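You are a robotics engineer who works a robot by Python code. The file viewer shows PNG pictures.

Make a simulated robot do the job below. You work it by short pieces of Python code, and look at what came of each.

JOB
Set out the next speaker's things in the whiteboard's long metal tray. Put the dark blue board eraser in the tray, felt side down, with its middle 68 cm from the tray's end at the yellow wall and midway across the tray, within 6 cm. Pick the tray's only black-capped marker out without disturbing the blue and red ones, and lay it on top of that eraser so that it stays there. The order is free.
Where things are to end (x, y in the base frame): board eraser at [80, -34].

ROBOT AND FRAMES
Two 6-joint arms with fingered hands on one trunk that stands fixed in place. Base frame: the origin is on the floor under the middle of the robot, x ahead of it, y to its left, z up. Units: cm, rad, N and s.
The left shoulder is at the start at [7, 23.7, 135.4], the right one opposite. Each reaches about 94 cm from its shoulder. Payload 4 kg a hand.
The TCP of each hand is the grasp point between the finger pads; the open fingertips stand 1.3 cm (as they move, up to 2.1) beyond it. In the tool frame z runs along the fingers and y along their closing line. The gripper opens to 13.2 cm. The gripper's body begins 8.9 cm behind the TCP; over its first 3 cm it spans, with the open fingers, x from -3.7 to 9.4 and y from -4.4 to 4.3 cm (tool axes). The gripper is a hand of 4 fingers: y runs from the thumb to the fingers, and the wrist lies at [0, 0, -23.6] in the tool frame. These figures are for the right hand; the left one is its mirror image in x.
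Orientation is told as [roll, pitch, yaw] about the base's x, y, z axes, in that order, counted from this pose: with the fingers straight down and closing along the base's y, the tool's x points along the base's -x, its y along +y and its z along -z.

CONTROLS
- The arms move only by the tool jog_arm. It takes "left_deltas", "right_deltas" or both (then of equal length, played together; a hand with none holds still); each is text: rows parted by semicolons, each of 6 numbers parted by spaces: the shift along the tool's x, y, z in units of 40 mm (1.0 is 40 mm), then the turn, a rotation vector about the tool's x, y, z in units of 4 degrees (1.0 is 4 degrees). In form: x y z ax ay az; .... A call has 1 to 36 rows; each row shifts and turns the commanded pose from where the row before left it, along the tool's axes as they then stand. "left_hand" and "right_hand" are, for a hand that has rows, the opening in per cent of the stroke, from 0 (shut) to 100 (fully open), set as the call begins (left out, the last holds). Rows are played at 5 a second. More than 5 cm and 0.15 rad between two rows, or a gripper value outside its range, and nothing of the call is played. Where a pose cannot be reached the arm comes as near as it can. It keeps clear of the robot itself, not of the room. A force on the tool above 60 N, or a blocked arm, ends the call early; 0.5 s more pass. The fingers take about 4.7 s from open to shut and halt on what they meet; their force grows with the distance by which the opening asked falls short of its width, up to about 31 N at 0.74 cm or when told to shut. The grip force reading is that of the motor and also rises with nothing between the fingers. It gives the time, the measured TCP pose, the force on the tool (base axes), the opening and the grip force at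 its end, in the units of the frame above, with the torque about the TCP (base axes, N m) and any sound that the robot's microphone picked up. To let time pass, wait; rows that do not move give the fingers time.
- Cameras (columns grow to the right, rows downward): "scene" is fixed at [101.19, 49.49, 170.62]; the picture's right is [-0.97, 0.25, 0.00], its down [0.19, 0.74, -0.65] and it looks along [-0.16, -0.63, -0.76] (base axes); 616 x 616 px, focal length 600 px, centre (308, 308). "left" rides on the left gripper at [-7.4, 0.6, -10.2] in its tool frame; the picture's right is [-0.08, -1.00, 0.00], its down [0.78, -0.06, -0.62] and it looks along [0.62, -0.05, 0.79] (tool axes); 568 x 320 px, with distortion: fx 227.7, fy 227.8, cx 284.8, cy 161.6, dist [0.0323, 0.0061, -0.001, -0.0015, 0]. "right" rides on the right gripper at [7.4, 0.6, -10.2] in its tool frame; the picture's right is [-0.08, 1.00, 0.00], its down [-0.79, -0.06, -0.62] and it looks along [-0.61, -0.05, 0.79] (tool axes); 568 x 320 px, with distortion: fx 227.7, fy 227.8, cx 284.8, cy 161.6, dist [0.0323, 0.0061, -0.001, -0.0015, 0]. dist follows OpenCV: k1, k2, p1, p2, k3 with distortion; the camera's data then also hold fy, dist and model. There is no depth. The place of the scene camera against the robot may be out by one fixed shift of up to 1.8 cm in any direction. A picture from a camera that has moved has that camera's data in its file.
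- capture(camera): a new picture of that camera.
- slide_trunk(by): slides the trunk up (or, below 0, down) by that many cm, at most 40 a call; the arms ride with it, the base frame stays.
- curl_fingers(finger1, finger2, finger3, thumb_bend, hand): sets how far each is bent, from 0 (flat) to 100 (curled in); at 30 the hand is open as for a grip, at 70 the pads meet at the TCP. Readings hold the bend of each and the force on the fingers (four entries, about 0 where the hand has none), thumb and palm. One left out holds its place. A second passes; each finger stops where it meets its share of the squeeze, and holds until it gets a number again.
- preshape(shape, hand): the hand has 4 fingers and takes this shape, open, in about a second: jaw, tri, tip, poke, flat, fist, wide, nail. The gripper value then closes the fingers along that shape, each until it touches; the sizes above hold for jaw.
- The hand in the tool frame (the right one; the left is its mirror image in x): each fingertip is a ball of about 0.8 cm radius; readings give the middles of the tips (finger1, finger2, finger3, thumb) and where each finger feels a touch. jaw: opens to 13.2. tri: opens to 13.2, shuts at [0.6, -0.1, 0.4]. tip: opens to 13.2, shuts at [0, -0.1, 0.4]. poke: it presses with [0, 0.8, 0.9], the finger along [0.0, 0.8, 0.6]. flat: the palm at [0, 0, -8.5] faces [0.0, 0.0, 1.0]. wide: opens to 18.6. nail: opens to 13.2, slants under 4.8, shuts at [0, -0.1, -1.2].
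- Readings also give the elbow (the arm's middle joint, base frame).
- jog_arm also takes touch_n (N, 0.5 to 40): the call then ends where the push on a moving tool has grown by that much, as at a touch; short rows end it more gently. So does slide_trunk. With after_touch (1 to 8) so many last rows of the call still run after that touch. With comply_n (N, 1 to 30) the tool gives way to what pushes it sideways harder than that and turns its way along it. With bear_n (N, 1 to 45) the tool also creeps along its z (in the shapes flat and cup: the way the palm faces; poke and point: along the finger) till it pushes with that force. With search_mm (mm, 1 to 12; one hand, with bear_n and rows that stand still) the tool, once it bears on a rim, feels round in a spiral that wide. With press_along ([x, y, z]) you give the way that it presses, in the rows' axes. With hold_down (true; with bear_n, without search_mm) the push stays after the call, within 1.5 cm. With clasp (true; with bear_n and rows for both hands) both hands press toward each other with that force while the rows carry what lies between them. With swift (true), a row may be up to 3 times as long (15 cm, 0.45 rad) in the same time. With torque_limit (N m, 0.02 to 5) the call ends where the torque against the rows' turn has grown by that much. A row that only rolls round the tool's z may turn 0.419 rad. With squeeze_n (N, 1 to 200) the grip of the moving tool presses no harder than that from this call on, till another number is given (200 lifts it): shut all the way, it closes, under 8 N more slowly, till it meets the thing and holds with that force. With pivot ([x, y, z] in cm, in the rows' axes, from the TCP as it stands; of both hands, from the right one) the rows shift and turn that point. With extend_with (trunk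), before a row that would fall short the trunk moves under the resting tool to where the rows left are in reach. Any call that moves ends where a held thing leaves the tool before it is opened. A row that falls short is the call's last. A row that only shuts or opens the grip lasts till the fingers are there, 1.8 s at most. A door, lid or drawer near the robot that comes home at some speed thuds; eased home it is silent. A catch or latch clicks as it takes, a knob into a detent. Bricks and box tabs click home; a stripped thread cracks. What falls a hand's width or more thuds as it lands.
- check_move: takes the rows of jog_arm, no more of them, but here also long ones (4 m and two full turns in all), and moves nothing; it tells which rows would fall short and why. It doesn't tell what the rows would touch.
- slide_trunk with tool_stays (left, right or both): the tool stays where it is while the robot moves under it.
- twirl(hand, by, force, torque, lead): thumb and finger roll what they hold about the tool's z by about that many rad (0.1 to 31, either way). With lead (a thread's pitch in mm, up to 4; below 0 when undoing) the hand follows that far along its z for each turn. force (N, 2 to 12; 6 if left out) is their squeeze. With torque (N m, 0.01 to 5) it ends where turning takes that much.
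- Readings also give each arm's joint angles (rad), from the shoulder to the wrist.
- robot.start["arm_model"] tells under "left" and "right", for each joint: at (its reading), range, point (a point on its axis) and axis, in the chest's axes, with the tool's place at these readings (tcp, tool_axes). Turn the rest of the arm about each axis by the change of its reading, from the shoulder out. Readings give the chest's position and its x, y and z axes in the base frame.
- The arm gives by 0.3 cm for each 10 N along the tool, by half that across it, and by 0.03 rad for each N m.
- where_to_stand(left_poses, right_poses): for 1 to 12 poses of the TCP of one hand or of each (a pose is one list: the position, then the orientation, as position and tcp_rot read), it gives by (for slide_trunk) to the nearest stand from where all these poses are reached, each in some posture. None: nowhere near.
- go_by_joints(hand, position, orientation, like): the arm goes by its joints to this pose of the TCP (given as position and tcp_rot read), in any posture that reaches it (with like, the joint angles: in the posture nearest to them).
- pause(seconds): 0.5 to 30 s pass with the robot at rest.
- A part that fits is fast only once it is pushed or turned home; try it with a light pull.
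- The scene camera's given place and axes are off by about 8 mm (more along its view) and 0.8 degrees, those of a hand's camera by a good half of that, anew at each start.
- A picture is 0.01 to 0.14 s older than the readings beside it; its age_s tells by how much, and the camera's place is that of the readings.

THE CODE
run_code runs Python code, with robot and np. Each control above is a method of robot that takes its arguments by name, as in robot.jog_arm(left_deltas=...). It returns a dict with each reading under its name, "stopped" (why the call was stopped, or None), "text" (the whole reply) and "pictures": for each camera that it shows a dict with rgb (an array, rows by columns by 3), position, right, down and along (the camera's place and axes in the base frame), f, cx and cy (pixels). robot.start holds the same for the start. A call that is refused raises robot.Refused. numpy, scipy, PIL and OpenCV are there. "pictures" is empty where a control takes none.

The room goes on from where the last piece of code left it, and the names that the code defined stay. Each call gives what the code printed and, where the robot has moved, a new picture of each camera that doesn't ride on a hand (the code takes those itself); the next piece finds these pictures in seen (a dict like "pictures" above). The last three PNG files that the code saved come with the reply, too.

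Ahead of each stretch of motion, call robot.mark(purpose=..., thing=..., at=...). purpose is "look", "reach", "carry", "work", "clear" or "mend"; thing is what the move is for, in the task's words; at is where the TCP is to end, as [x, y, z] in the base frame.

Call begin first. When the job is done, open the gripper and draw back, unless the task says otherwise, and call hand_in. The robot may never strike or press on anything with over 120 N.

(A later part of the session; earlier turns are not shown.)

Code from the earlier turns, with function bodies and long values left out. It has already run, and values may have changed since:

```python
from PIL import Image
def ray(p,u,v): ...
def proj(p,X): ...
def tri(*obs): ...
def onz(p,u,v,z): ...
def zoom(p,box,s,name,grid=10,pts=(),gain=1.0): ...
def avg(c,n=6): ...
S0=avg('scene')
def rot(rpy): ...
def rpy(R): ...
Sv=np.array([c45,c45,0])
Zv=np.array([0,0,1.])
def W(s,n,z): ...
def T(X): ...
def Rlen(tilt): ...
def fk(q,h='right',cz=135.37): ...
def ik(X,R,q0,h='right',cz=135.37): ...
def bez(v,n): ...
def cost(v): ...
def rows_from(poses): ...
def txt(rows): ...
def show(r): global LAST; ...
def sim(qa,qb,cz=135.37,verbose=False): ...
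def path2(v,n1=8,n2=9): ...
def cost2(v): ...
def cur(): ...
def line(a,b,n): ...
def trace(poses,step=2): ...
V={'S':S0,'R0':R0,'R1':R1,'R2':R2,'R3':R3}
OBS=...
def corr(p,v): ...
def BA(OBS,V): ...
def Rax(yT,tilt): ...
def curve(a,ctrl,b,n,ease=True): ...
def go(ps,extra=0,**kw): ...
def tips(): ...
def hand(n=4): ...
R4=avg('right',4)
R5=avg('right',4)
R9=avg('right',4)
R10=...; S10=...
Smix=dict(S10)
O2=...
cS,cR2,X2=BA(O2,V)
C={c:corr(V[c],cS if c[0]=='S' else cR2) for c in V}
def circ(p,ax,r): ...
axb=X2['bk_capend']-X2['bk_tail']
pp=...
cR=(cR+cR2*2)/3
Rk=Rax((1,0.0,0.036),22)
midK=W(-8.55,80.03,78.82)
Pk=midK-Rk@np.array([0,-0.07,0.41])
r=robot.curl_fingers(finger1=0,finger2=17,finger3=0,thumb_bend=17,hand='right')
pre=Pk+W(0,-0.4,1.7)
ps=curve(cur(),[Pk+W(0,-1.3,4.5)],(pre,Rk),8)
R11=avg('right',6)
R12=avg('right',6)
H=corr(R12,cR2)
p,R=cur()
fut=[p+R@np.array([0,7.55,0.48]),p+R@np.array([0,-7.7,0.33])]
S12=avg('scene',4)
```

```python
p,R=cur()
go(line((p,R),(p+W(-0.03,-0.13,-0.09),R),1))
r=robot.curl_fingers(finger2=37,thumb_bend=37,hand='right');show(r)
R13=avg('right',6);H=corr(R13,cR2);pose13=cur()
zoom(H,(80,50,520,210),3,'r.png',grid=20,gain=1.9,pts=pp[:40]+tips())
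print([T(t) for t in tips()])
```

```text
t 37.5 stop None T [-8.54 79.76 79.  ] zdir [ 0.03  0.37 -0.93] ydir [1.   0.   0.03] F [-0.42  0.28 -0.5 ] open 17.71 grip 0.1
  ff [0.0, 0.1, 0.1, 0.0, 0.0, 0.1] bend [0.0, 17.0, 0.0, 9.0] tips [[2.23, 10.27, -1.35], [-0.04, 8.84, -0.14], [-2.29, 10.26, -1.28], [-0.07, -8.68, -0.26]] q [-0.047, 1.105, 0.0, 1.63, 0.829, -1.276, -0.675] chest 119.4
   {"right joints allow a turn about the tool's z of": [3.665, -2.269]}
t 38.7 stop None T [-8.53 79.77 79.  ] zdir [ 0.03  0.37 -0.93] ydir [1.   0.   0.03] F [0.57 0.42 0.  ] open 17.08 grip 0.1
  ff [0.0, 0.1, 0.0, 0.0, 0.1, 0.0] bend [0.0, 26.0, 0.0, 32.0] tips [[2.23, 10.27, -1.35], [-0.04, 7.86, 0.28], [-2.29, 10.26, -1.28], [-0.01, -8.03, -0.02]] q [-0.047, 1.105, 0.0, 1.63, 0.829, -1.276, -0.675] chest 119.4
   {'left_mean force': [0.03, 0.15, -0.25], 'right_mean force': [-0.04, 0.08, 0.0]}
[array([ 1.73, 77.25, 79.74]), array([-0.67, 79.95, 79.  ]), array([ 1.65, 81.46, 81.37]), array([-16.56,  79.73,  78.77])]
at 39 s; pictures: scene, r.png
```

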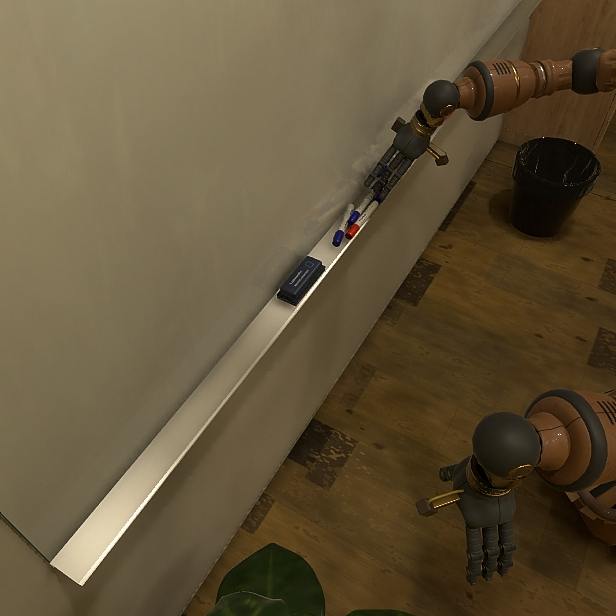

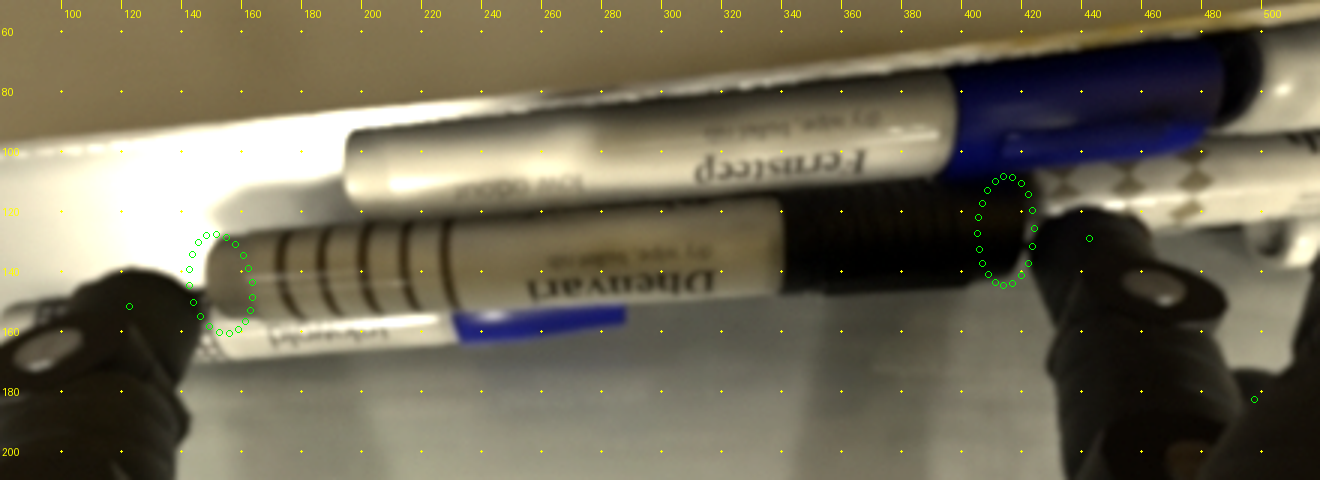

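```python
r=robot.pause(seconds=0.5);show(r)
R13=avg('right',6);H=corr(R13,cR2);pose13=cur()
zoom(H,(80,50,520,210),3,'r.png',grid=20,gain=1.9,pts=tips())
print([T(t) for t in tips()])
```

```text
t 39.2 stop None T [-8.53 79.77 79.01] zdir [ 0.03  0.37 -0.93] ydir [1.   0.   0.03] F [-0.07 -0.35 -0.4 ] open 16.79 grip 1.5
  ff [0.1, 1.5, 0.0, 0.1, 1.5, 0.1] bend [0.0, 30.0, 0.0, 32.0] tips [[2.23, 10.27, -1.35], [-0.01, 7.55, 0.28], [-2.29, 10.26, -1.28], [-0.05, -7.74, 0.0]] q [-0.047, 1.105, 0.0, 1.63, 0.829, -1.276, -0.675] chest 119.4
   {'left_mean force': [0.12, 0.08, 0.01], 'right_mean force': [-0.18, 0.11, -0.31], 'right_touch': [None, [-0.06, 6.81, 0.07], None, [-0.07, -6.87, 0.02]]}
[array([ 1.73, 77.25, 79.75]), array([-0.98, 79.92, 78.99]), array([ 1.65, 81.46, 81.38]), array([-16.27,  79.78,  78.78])]
at 39 s; pictures: scene, r.png
```

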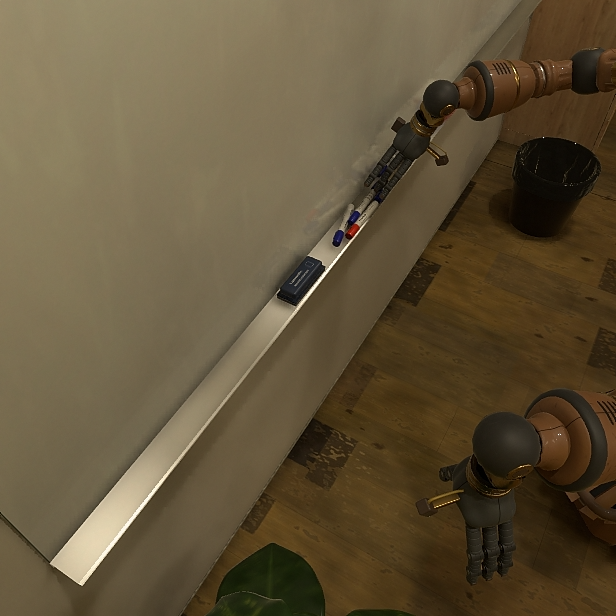

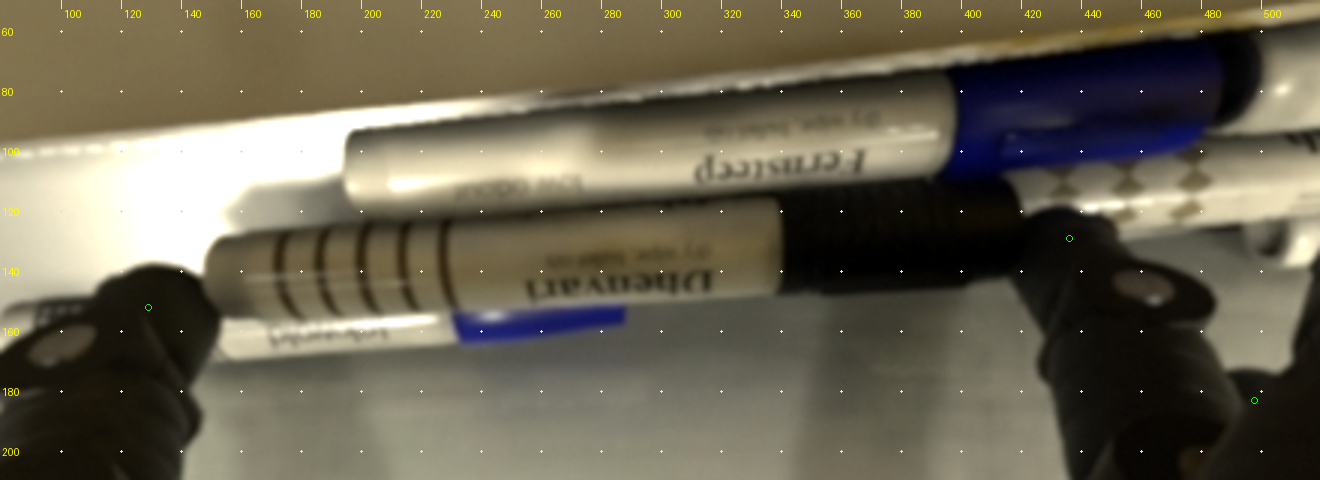

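```python
robot.mark(purpose='carry',thing='black-capped marker',at=list(W(32.6,80.8,80.9)))
p,R=cur()
go(curve((p,R),[],(p+W(0,0,1.8),R),5))
R14=avg('right',6);H=corr(R14,cR2);pose14=cur()
zoom(H,(80,50,520,210),3,'r.png',grid=20,gain=1.9,pts=tips())
print([T(t) for t in tips()])
# eraser top in its place
H9=corr(R9,cR2);CS=corr(S10,cS)
for k,a,b in[('logo',(309,263.5),(216.5,159)),('L',(290.3,282.6),(349,158)),('B',(295,285),(353,144.5))]:
    X,e=tri((CS,*a),(H9,*b));print(k,T(X),e)
zoom(S10,(270,248,335,310),16,'a.png',gain=2,grid=5)
zoom(R9,(140,55,420,185),5,'b.png',gain=2,grid=10)
```

```text
t 40.5 stop None T [-8.46 79.8  81.12] zdir [ 0.03  0.37 -0.93] ydir [1.   0.   0.03] F [0.35 0.21 0.  ] open 16.8 grip 2.8
  ff [0.0, 2.6, 0.0, 0.0, 2.6, 0.0] bend [0.0, 30.0, 0.0, 32.0] tips [[2.23, 10.27, -1.35], [0.02, 7.45, 0.36], [-2.29, 10.26, -1.28], [-0.07, -7.79, 0.1]] q [-0.056, 1.159, 0.0, 1.658, 0.873, -1.285, -0.649] chest 119.4
   {'right_touch': [None, [0.04, 6.72, 0.19], None, [-0.01, -7.03, 0.25]], "right joints allow a turn about the tool's z of": [3.665, -2.269]}
[array([ 1.8 , 77.27, 81.86]), array([-1.01, 79.95, 81.01]), array([ 1.72, 81.49, 83.49]), array([-16.25,  79.86,  80.81])]
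logo [29.53 80.83 79.5 ] [0.07, 0.07]
L [36.15 81.36 79.5 ] [0.01, 0.01]
B [36.16 80.23 79.45] [0.01, 0.01]
at 41 s; pictures: scene, r.png, a.png, b.png
```

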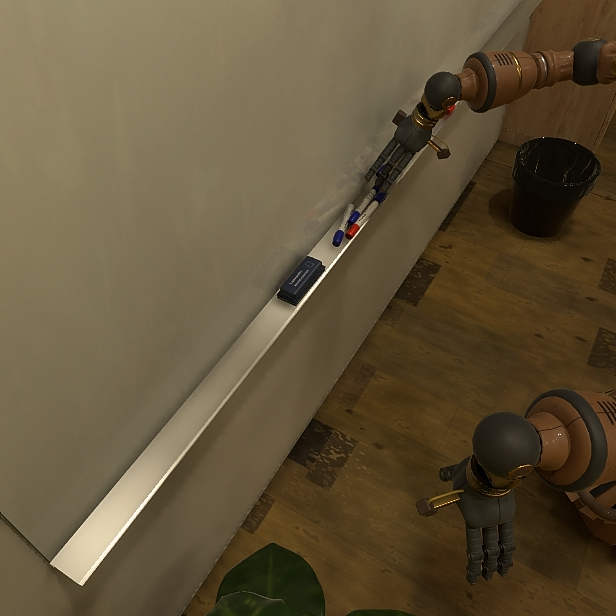

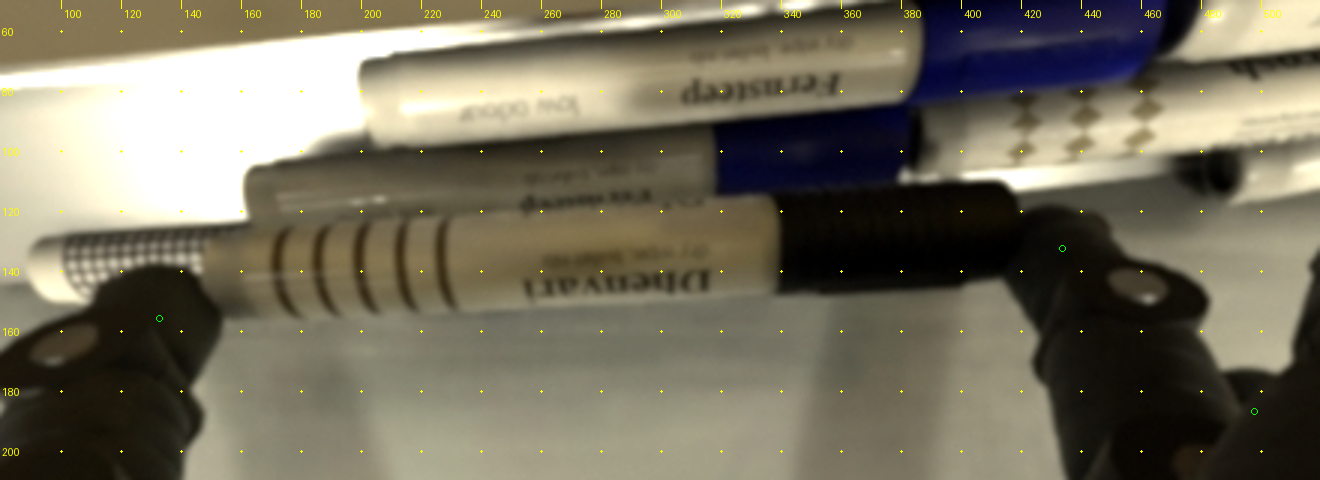

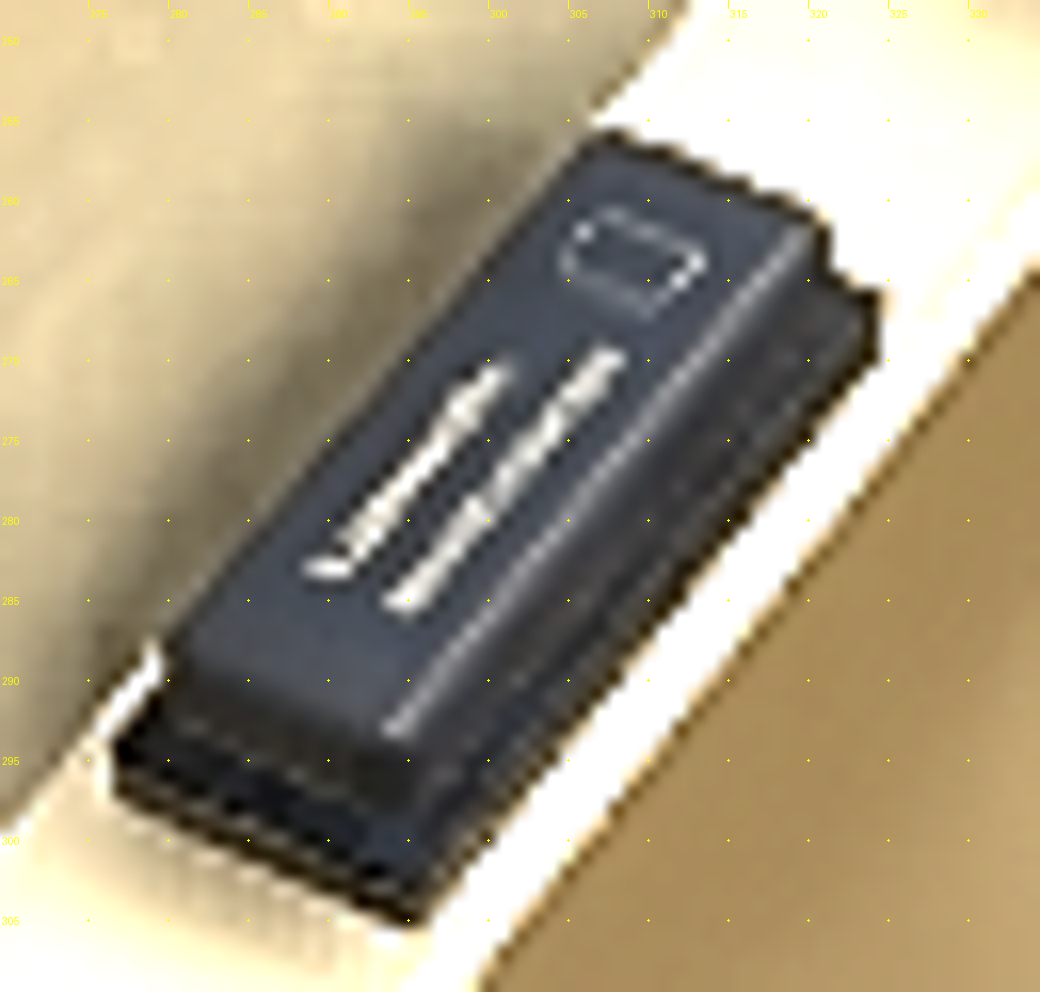

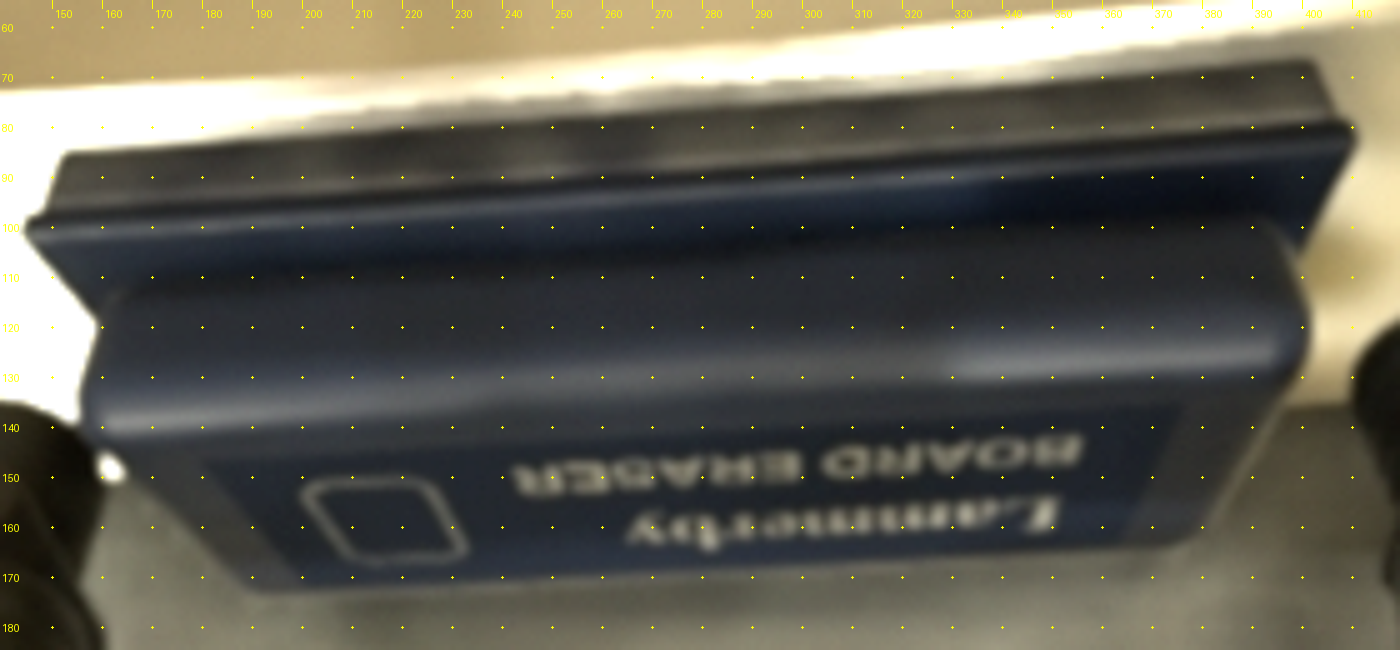

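```python
p,R=cur()
Rq=Rax((1,0,0.013),22);Pq=W(32.6,80.52,81.0)
robot.mark(purpose='carry',thing='black-capped marker',at=list(Pq))
ps=curve((p,R),[p+W(1,-0.3,3.5),W(12,79.5,84.5),Pq+W(-1.5,0,4.5)],(Pq+W(0,0,0.9),Rq),24)
go(ps)
R15=avg('right',6);H=corr(R15,cR2);pose15=cur()
p,R=cur()
mk=[pose13[1].T@(X2[k]-pose13[0]) for k in('bk_tail','bk_capend')]
print('marker',[T(p+R@m) for m in mk])
ee=[W(32.6+a,80.85+b,79.5) for a in(-5.4,5.4) for b in(-1.5,1.5)]+[W(29.53,80.83,79.5),W(36.16,80.23,79.45)]
zoom(H,(80,0,520,210),3,'r.png',grid=20,gain=1.9,pts=tips()+ee)
S15=avg('scene',4);zoom(corr(S15,cS),(255,230,340,315),12,'a.png',gain=2,grid=0,pts=[p+R@m for m in mk])
print([T(t) for t in tips()])
```

```text
t 45.7 stop None T [32.33 80.57 82.04] zdir [ 0.02  0.37 -0.93] ydir [ 1.   -0.    0.02] F [ 0.35  0.49 -0.2 ] open 16.75 grip 2.5
  ff [0.1, 2.5, 0.0, 0.0, 2.6, 0.0] bend [0.0, 30.0, 0.0, 32.0] tips [[2.23, 10.27, -1.35], [0.02, 7.45, 0.36], [-2.29, 10.26, -1.28], [0.0, -7.71, 0.09]] q [1.014, 0.07, 0.0, 0.674, -0.206, -1.389, -0.829] chest 119.4
   {'right_touch': [None, [0.03, 6.79, 0.21], None, [-0.03, -6.93, 0.01]], "right joints allow a turn about the tool's z of": [3.84, -2.094]}
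marker [array([25.56, 80.89, 81.35]), array([39.07, 80.87, 81.52])]
[array([42.59, 77.99, 82.64]), array([39.78, 80.68, 81.83]), array([42.55, 82.21, 84.26]), array([24.62, 80.61, 81.82])]
at 46 s; pictures: scene, r.png, a.png
```

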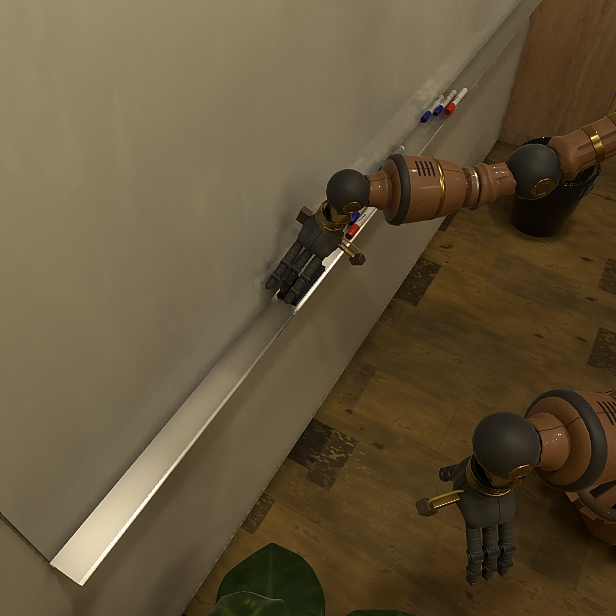

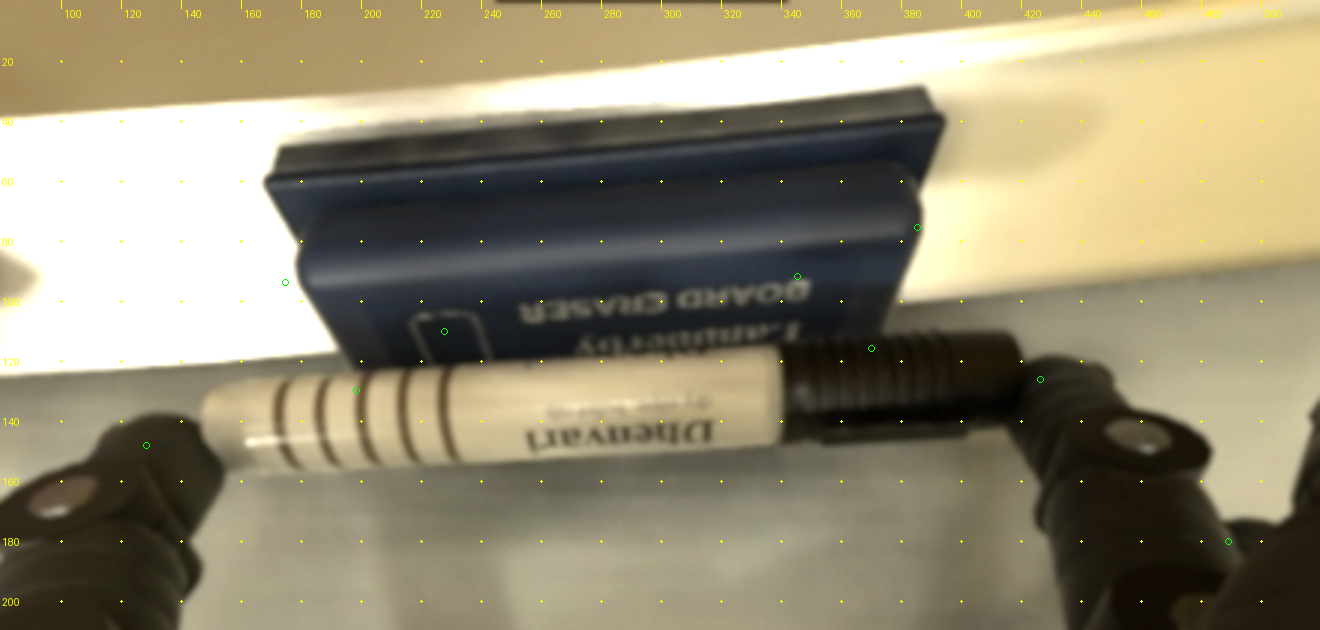

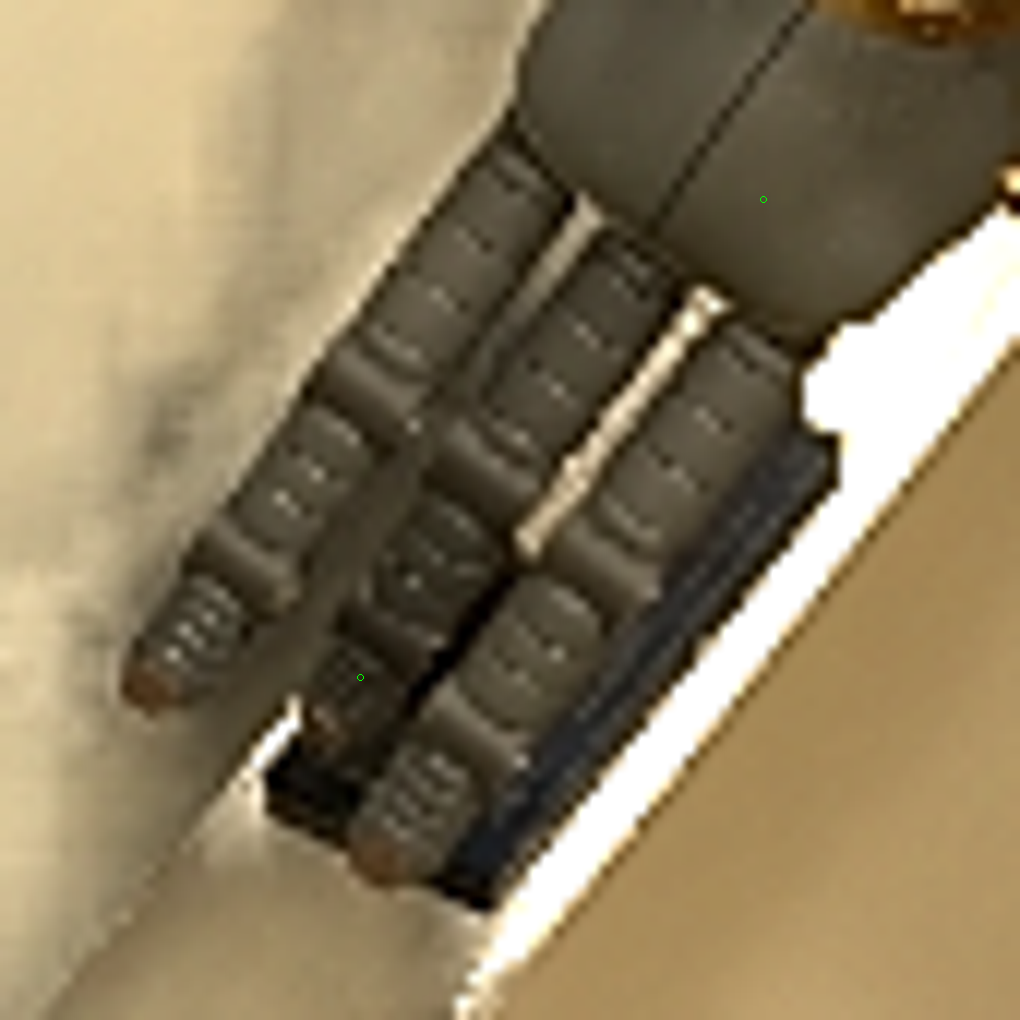

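```python
p,R=cur()
dz=np.cumsum([.2,.22,.16,.1,.07]+[.05]*11)
ps=[(p,R)]+[(p+W(min(d/.6,1)*.25,0,-d),R) for d in dz]
go(ps,touch_n=1.2)
R16=avg('right',6);H=corr(R16,cR2);pose16=cur()
p,R=cur()
print('marker',[T(p+R@m) for m in mk])
zoom(H,(80,0,520,210),3,'r.png',grid=20,gain=1.9)
```

```text
t 48.8 stop stopped in row 13 (right hand): the force on the tool changed by as much as was asked; the commanded pose now lies on the row's line, as far along as the tool got T [32.58 80.43 81.09] zdir [ 0.02  0.37 -0.93] ydir [ 1.   -0.    0.02] F [-0.21  0.35 -0.8 ] open 16.77 grip 2.6
  ff [0.0, 2.3, 0.1, 0.1, 2.5, 0.0] bend [0.0, 30.0, 0.0, 32.0] tips [[2.23, 10.27, -1.35], [0.02, 7.45, 0.36], [-2.29, 10.26, -1.28], [0.0, -7.71, 0.09]] q [1.026, 0.065, 0.0, 0.621, -0.211, -1.351, -0.819] chest 119.39
   {'right_touch': [None, [-0.03, 6.79, 0.18], None, [0.03, -6.87, 0.26]], "right joints allow a turn about the tool's z of": [3.665, -2.094], 'stopped in row 13 (right hand)': "the force on the tool changed by as much as was asked; the commanded pose now lies on the row's line, as far along as the tool got"}
marker [array([25.81, 80.75, 80.4 ]), array([39.32, 80.73, 80.57])]
at 49 s; pictures: scene, r.png
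```

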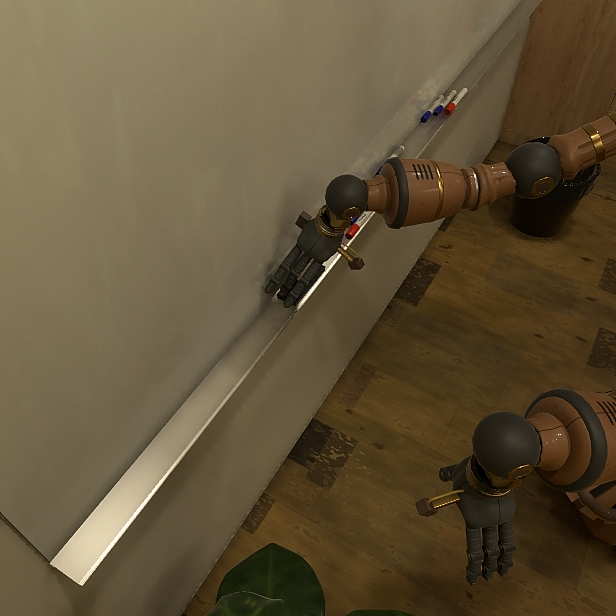

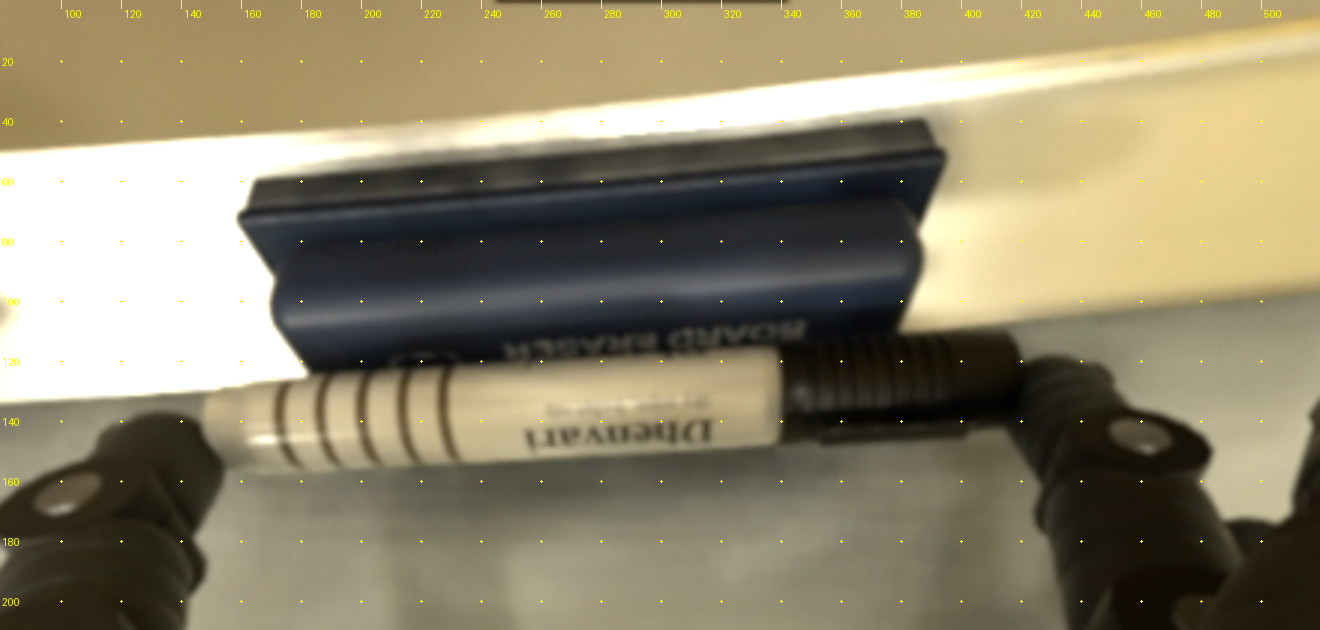

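```python
p,R=cur()
robot.mark(purpose='clear',thing='black-capped marker',at=list(W(22,66,94)))
r=robot.curl_fingers(finger2=17,thumb_bend=17,hand='right');show(r)
A=avg('right',3);zoom(A,(80,0,520,210),3,'r0.png',grid=20,gain=1.9)
r=robot.pause(seconds=1.0);show(r)
A2=avg('right',3);zoom(A2,(80,0,520,210),3,'r.png',grid=20,gain=1.9)
```

```text
t 50.0 stop None T [32.58 80.44 81.07] zdir [ 0.02  0.37 -0.93] ydir [ 1.   -0.    0.02] F [-0.07 -0.21  0.  ] open 17.59 grip 0.0
  ff [0.0, 0.0, 0.0, 0.1, 0.0, 0.0] bend [0.0, 20.0, 0.0, 27.0] tips [[2.23, 10.27, -1.35], [0.04, 8.45, 0.03], [-2.29, 10.26, -1.28], [-0.03, -8.56, -0.18]] q [1.025, 0.066, 0.0, 0.621, -0.209, -1.351, -0.819] chest 119.39
   {'left_mean force': [-0.28, 0.05, -0.06], 'right_mean force': [-0.1, 0.06, -0.1]}
t 51.0 stop None T [32.58 80.44 81.08] zdir [ 0.02  0.37 -0.93] ydir [ 1.   -0.    0.02] F [-0.57  0.28 -0.6 ] open 17.97 grip 0.1
  ff [0.0, 0.0, 0.1, 0.0, 0.1, 0.0] bend [0.0, 17.0, 0.0, 20.0] tips [[2.23, 10.27, -1.35], [-0.04, 8.79, -0.11], [-2.29, 10.26, -1.28], [0.0, -8.97, -0.42]] q [1.025, 0.066, 0.0, 0.621, -0.209, -1.351, -0.819] chest 119.39
   {'left_mean force': [-0.03, -0.25, 0.03], 'right_mean force': [0.15, 0.13, 0.14]}
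at 51 s; pictures: scene, r0.png, r.png
```

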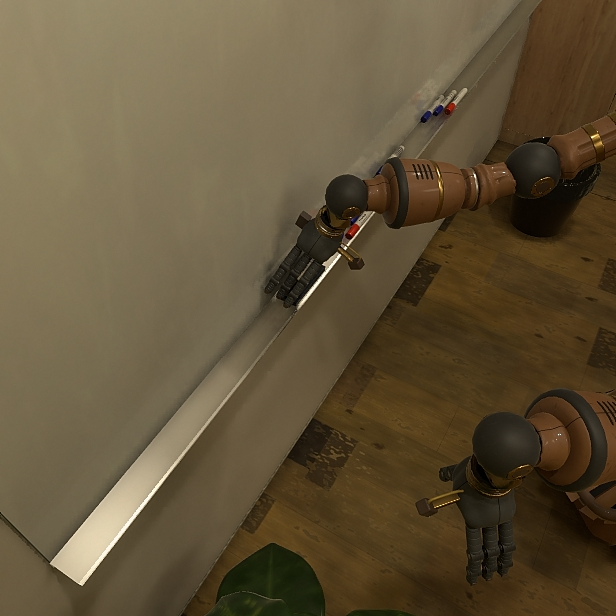

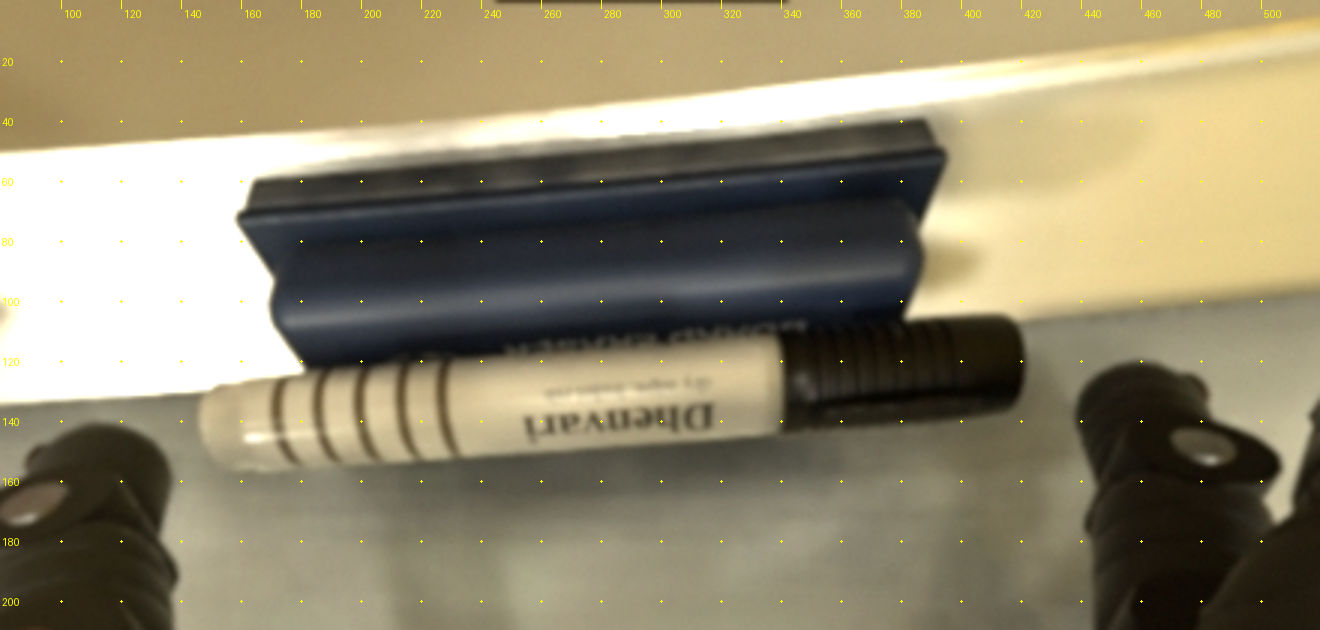

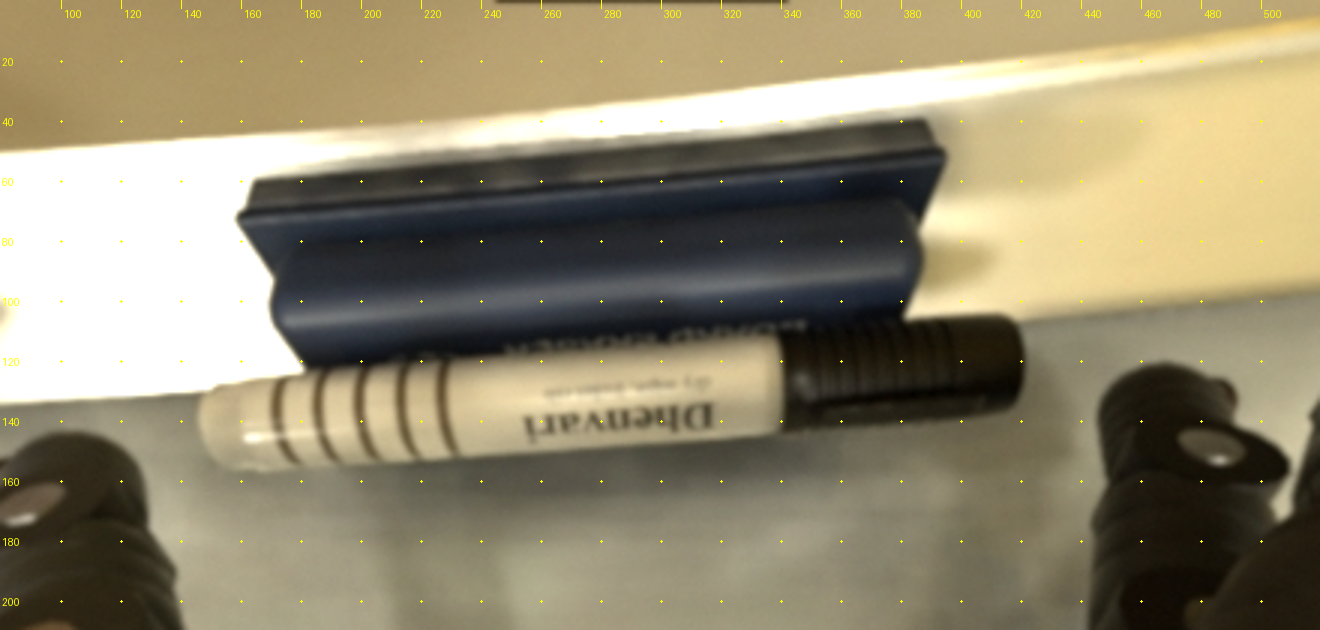

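```python
p,R=cur();tg=W(28,64,93)
robot.mark(purpose='clear',thing='black-capped marker',at=list(tg))
ps=curve((p,R),[p+W(0,-2,7.5)],(tg,Rlen(26)),13);trace(ps,4)
go(ps)
SF=avg('scene',6);RF=avg('right',3)
def crop(p): return np.clip(p['rgb'][75:315,265:480]*1.5,0,255).astype(np.uint8)
Image.fromarray(np.hstack([crop(S0),crop(SF)])).resize((430*4,240*4),Image.BICUBIC).save('a.png')
zoom(RF,(0,0,568,320),2,'r.png',grid=0,gain=1.4)
zoom(SF,(265,240,335,310),14,'b.png',gain=1.6,grid=5)
print('eraser centre',onz(corr(S10,cS),300,275,79.5))
```

```text
0 [32.58 80.44 81.08] [ 1.02  0.06  0.    0.62 -0.21 -1.35 -0.82] 0.0 84.6
4 [32.29 78.62 84.7 ] [ 0.95  0.05  0.    0.87 -0.23 -1.52 -0.84] 0.0 82.8
8 [30.64 72.57 89.54] [ 0.8  -0.02  0.    1.3  -0.32 -1.77 -0.89] 0.0 76.7
12 [28.34 65.08 92.66] [ 0.66 -0.14  0.    1.64 -0.48 -1.95 -0.98] 0.0 69.2
13 [28. 64. 93.] [ 0.65 -0.16  0.    1.68 -0.51 -1.97 -1.  ] 0.0 68.2
t 54.0 stop None T [28.23 63.77 92.76] zdir [ 0.    0.44 -0.9 ] ydir [1. 0. 0.] F [0.   0.14 0.4 ] open 17.75 grip 0.1
  ff [0.0, 0.1, 0.0, 0.1, 0.1, 0.1] bend [0.0, 17.0, 0.0, 15.0] tips [[2.23, 10.27, -1.35], [-0.04, 8.79, -0.11], [-2.29, 10.26, -1.28], [0.01, -8.59, -0.3]] q [0.642, -0.162, 0.0, 1.686, -0.508, -1.965, -0.991] chest 119.4
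   {"right joints allow a turn about the tool's z of": [4.014, -1.92]}
eraser centre [ 80.64 -33.59  79.5 ]
at 54 s; pictures: scene, a.png, r.png, b.png
```

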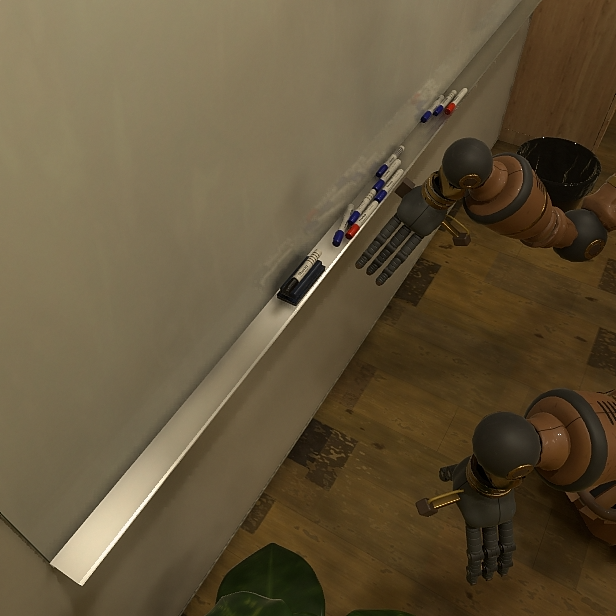

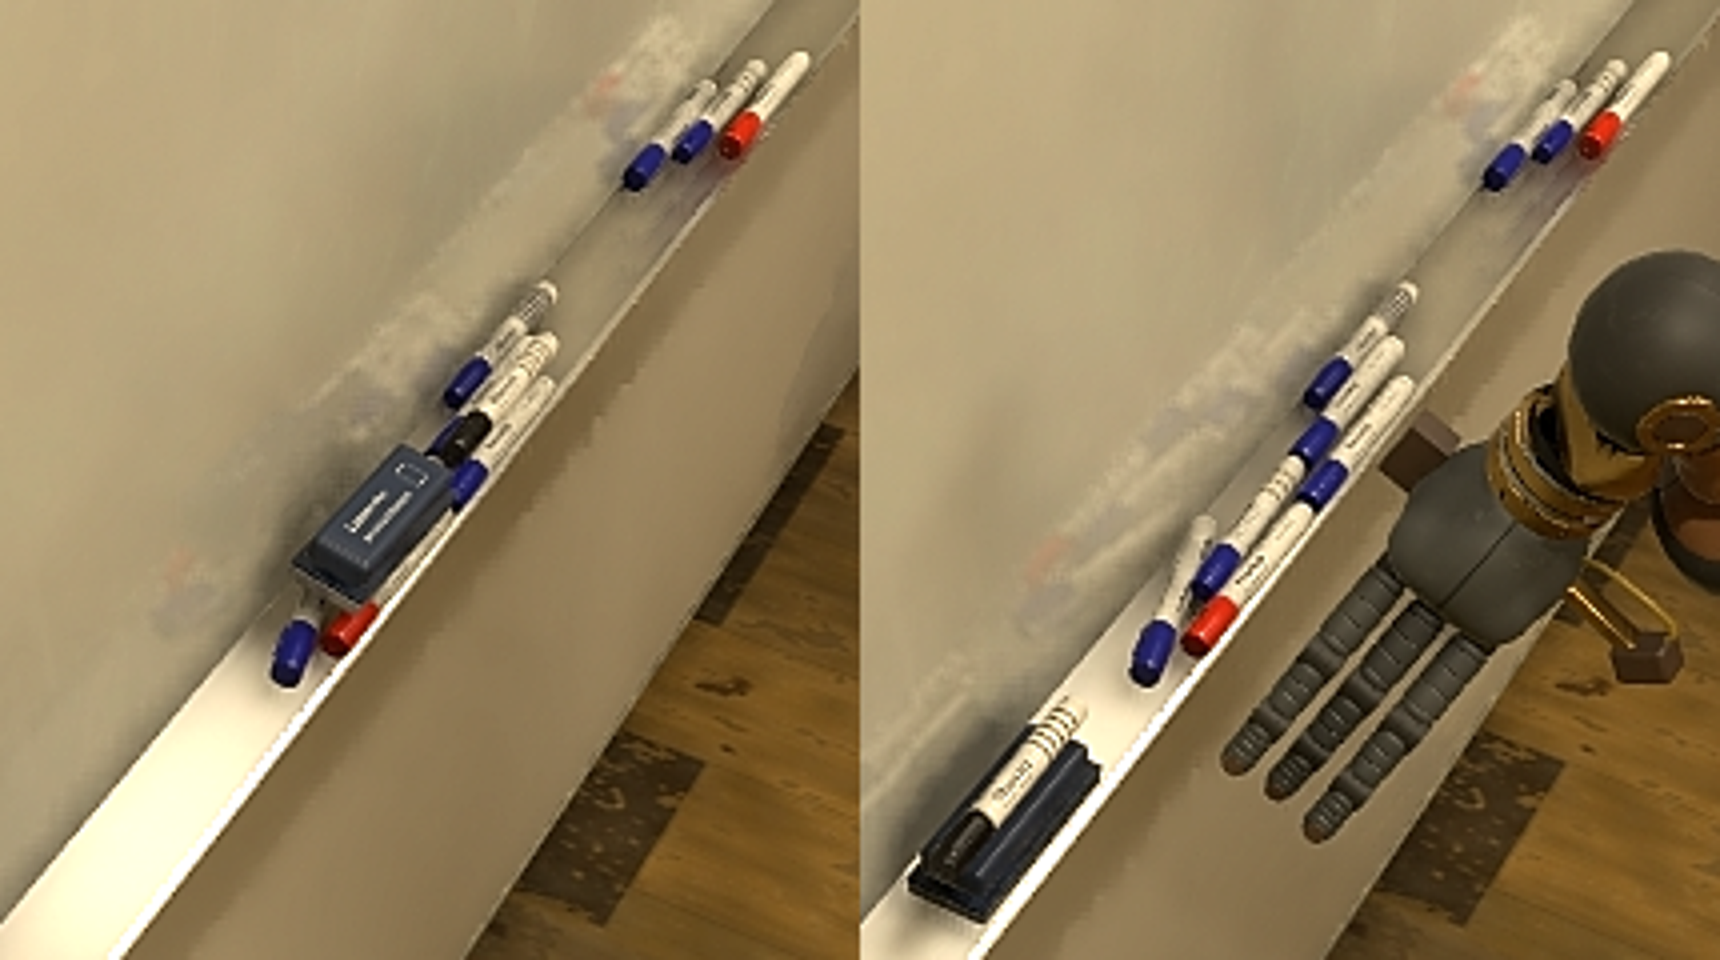

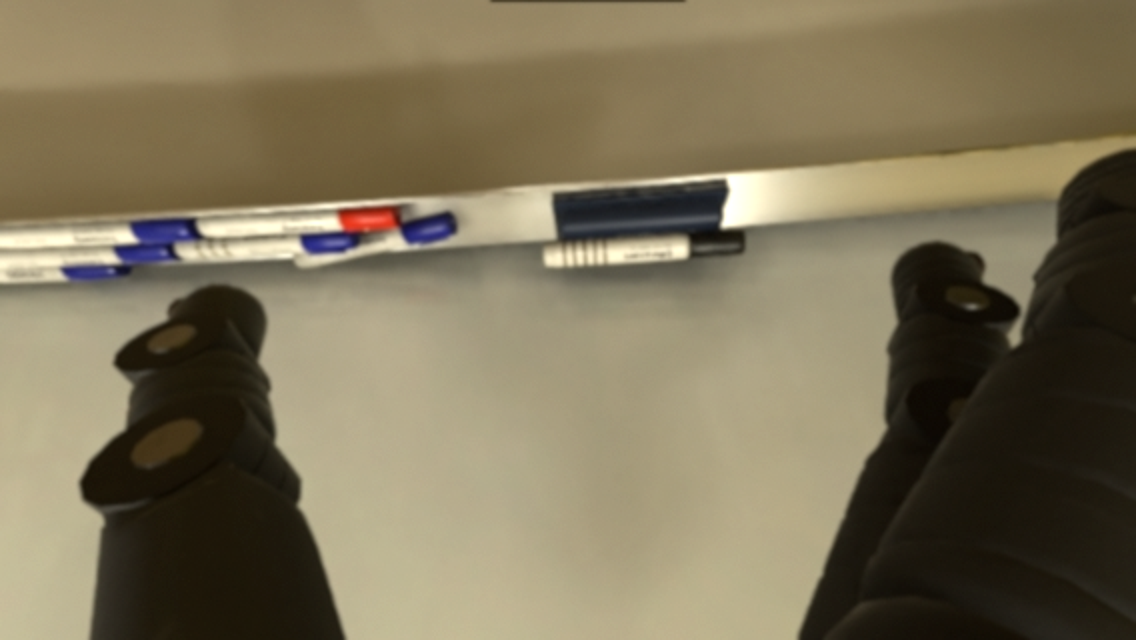

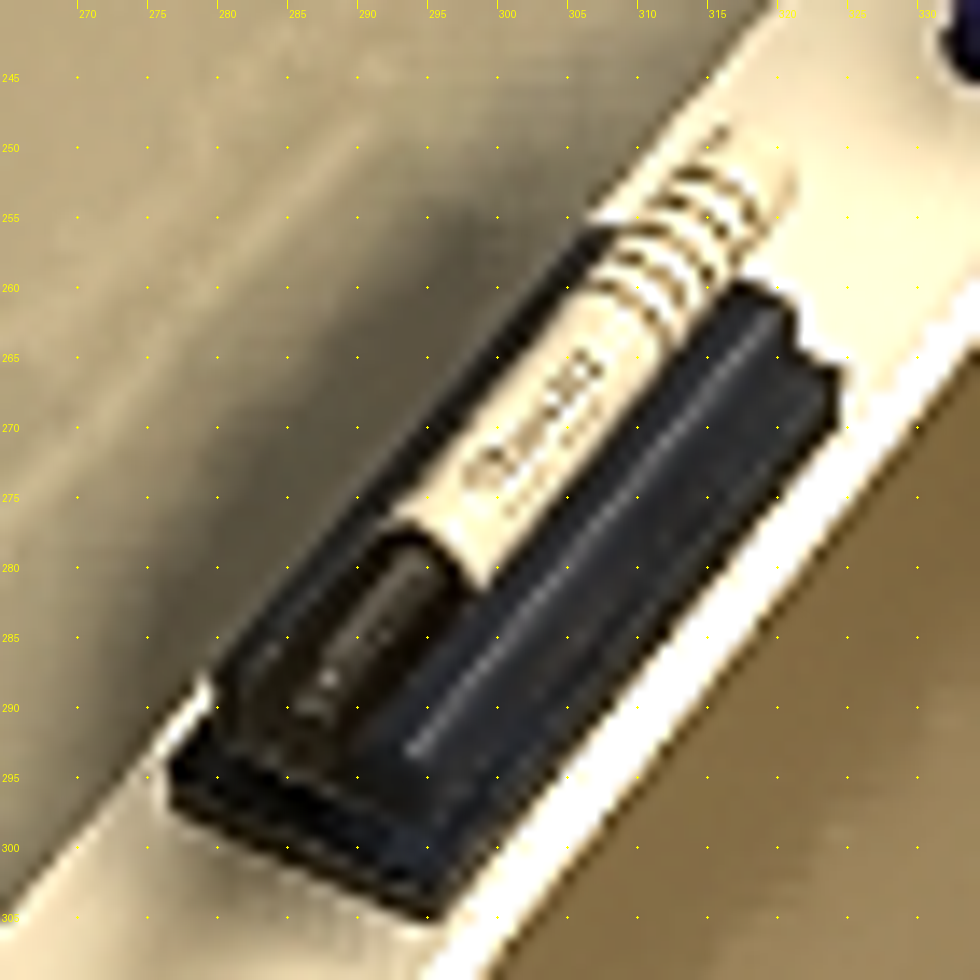

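Request:
hand_in()

```text
Handed in.
```

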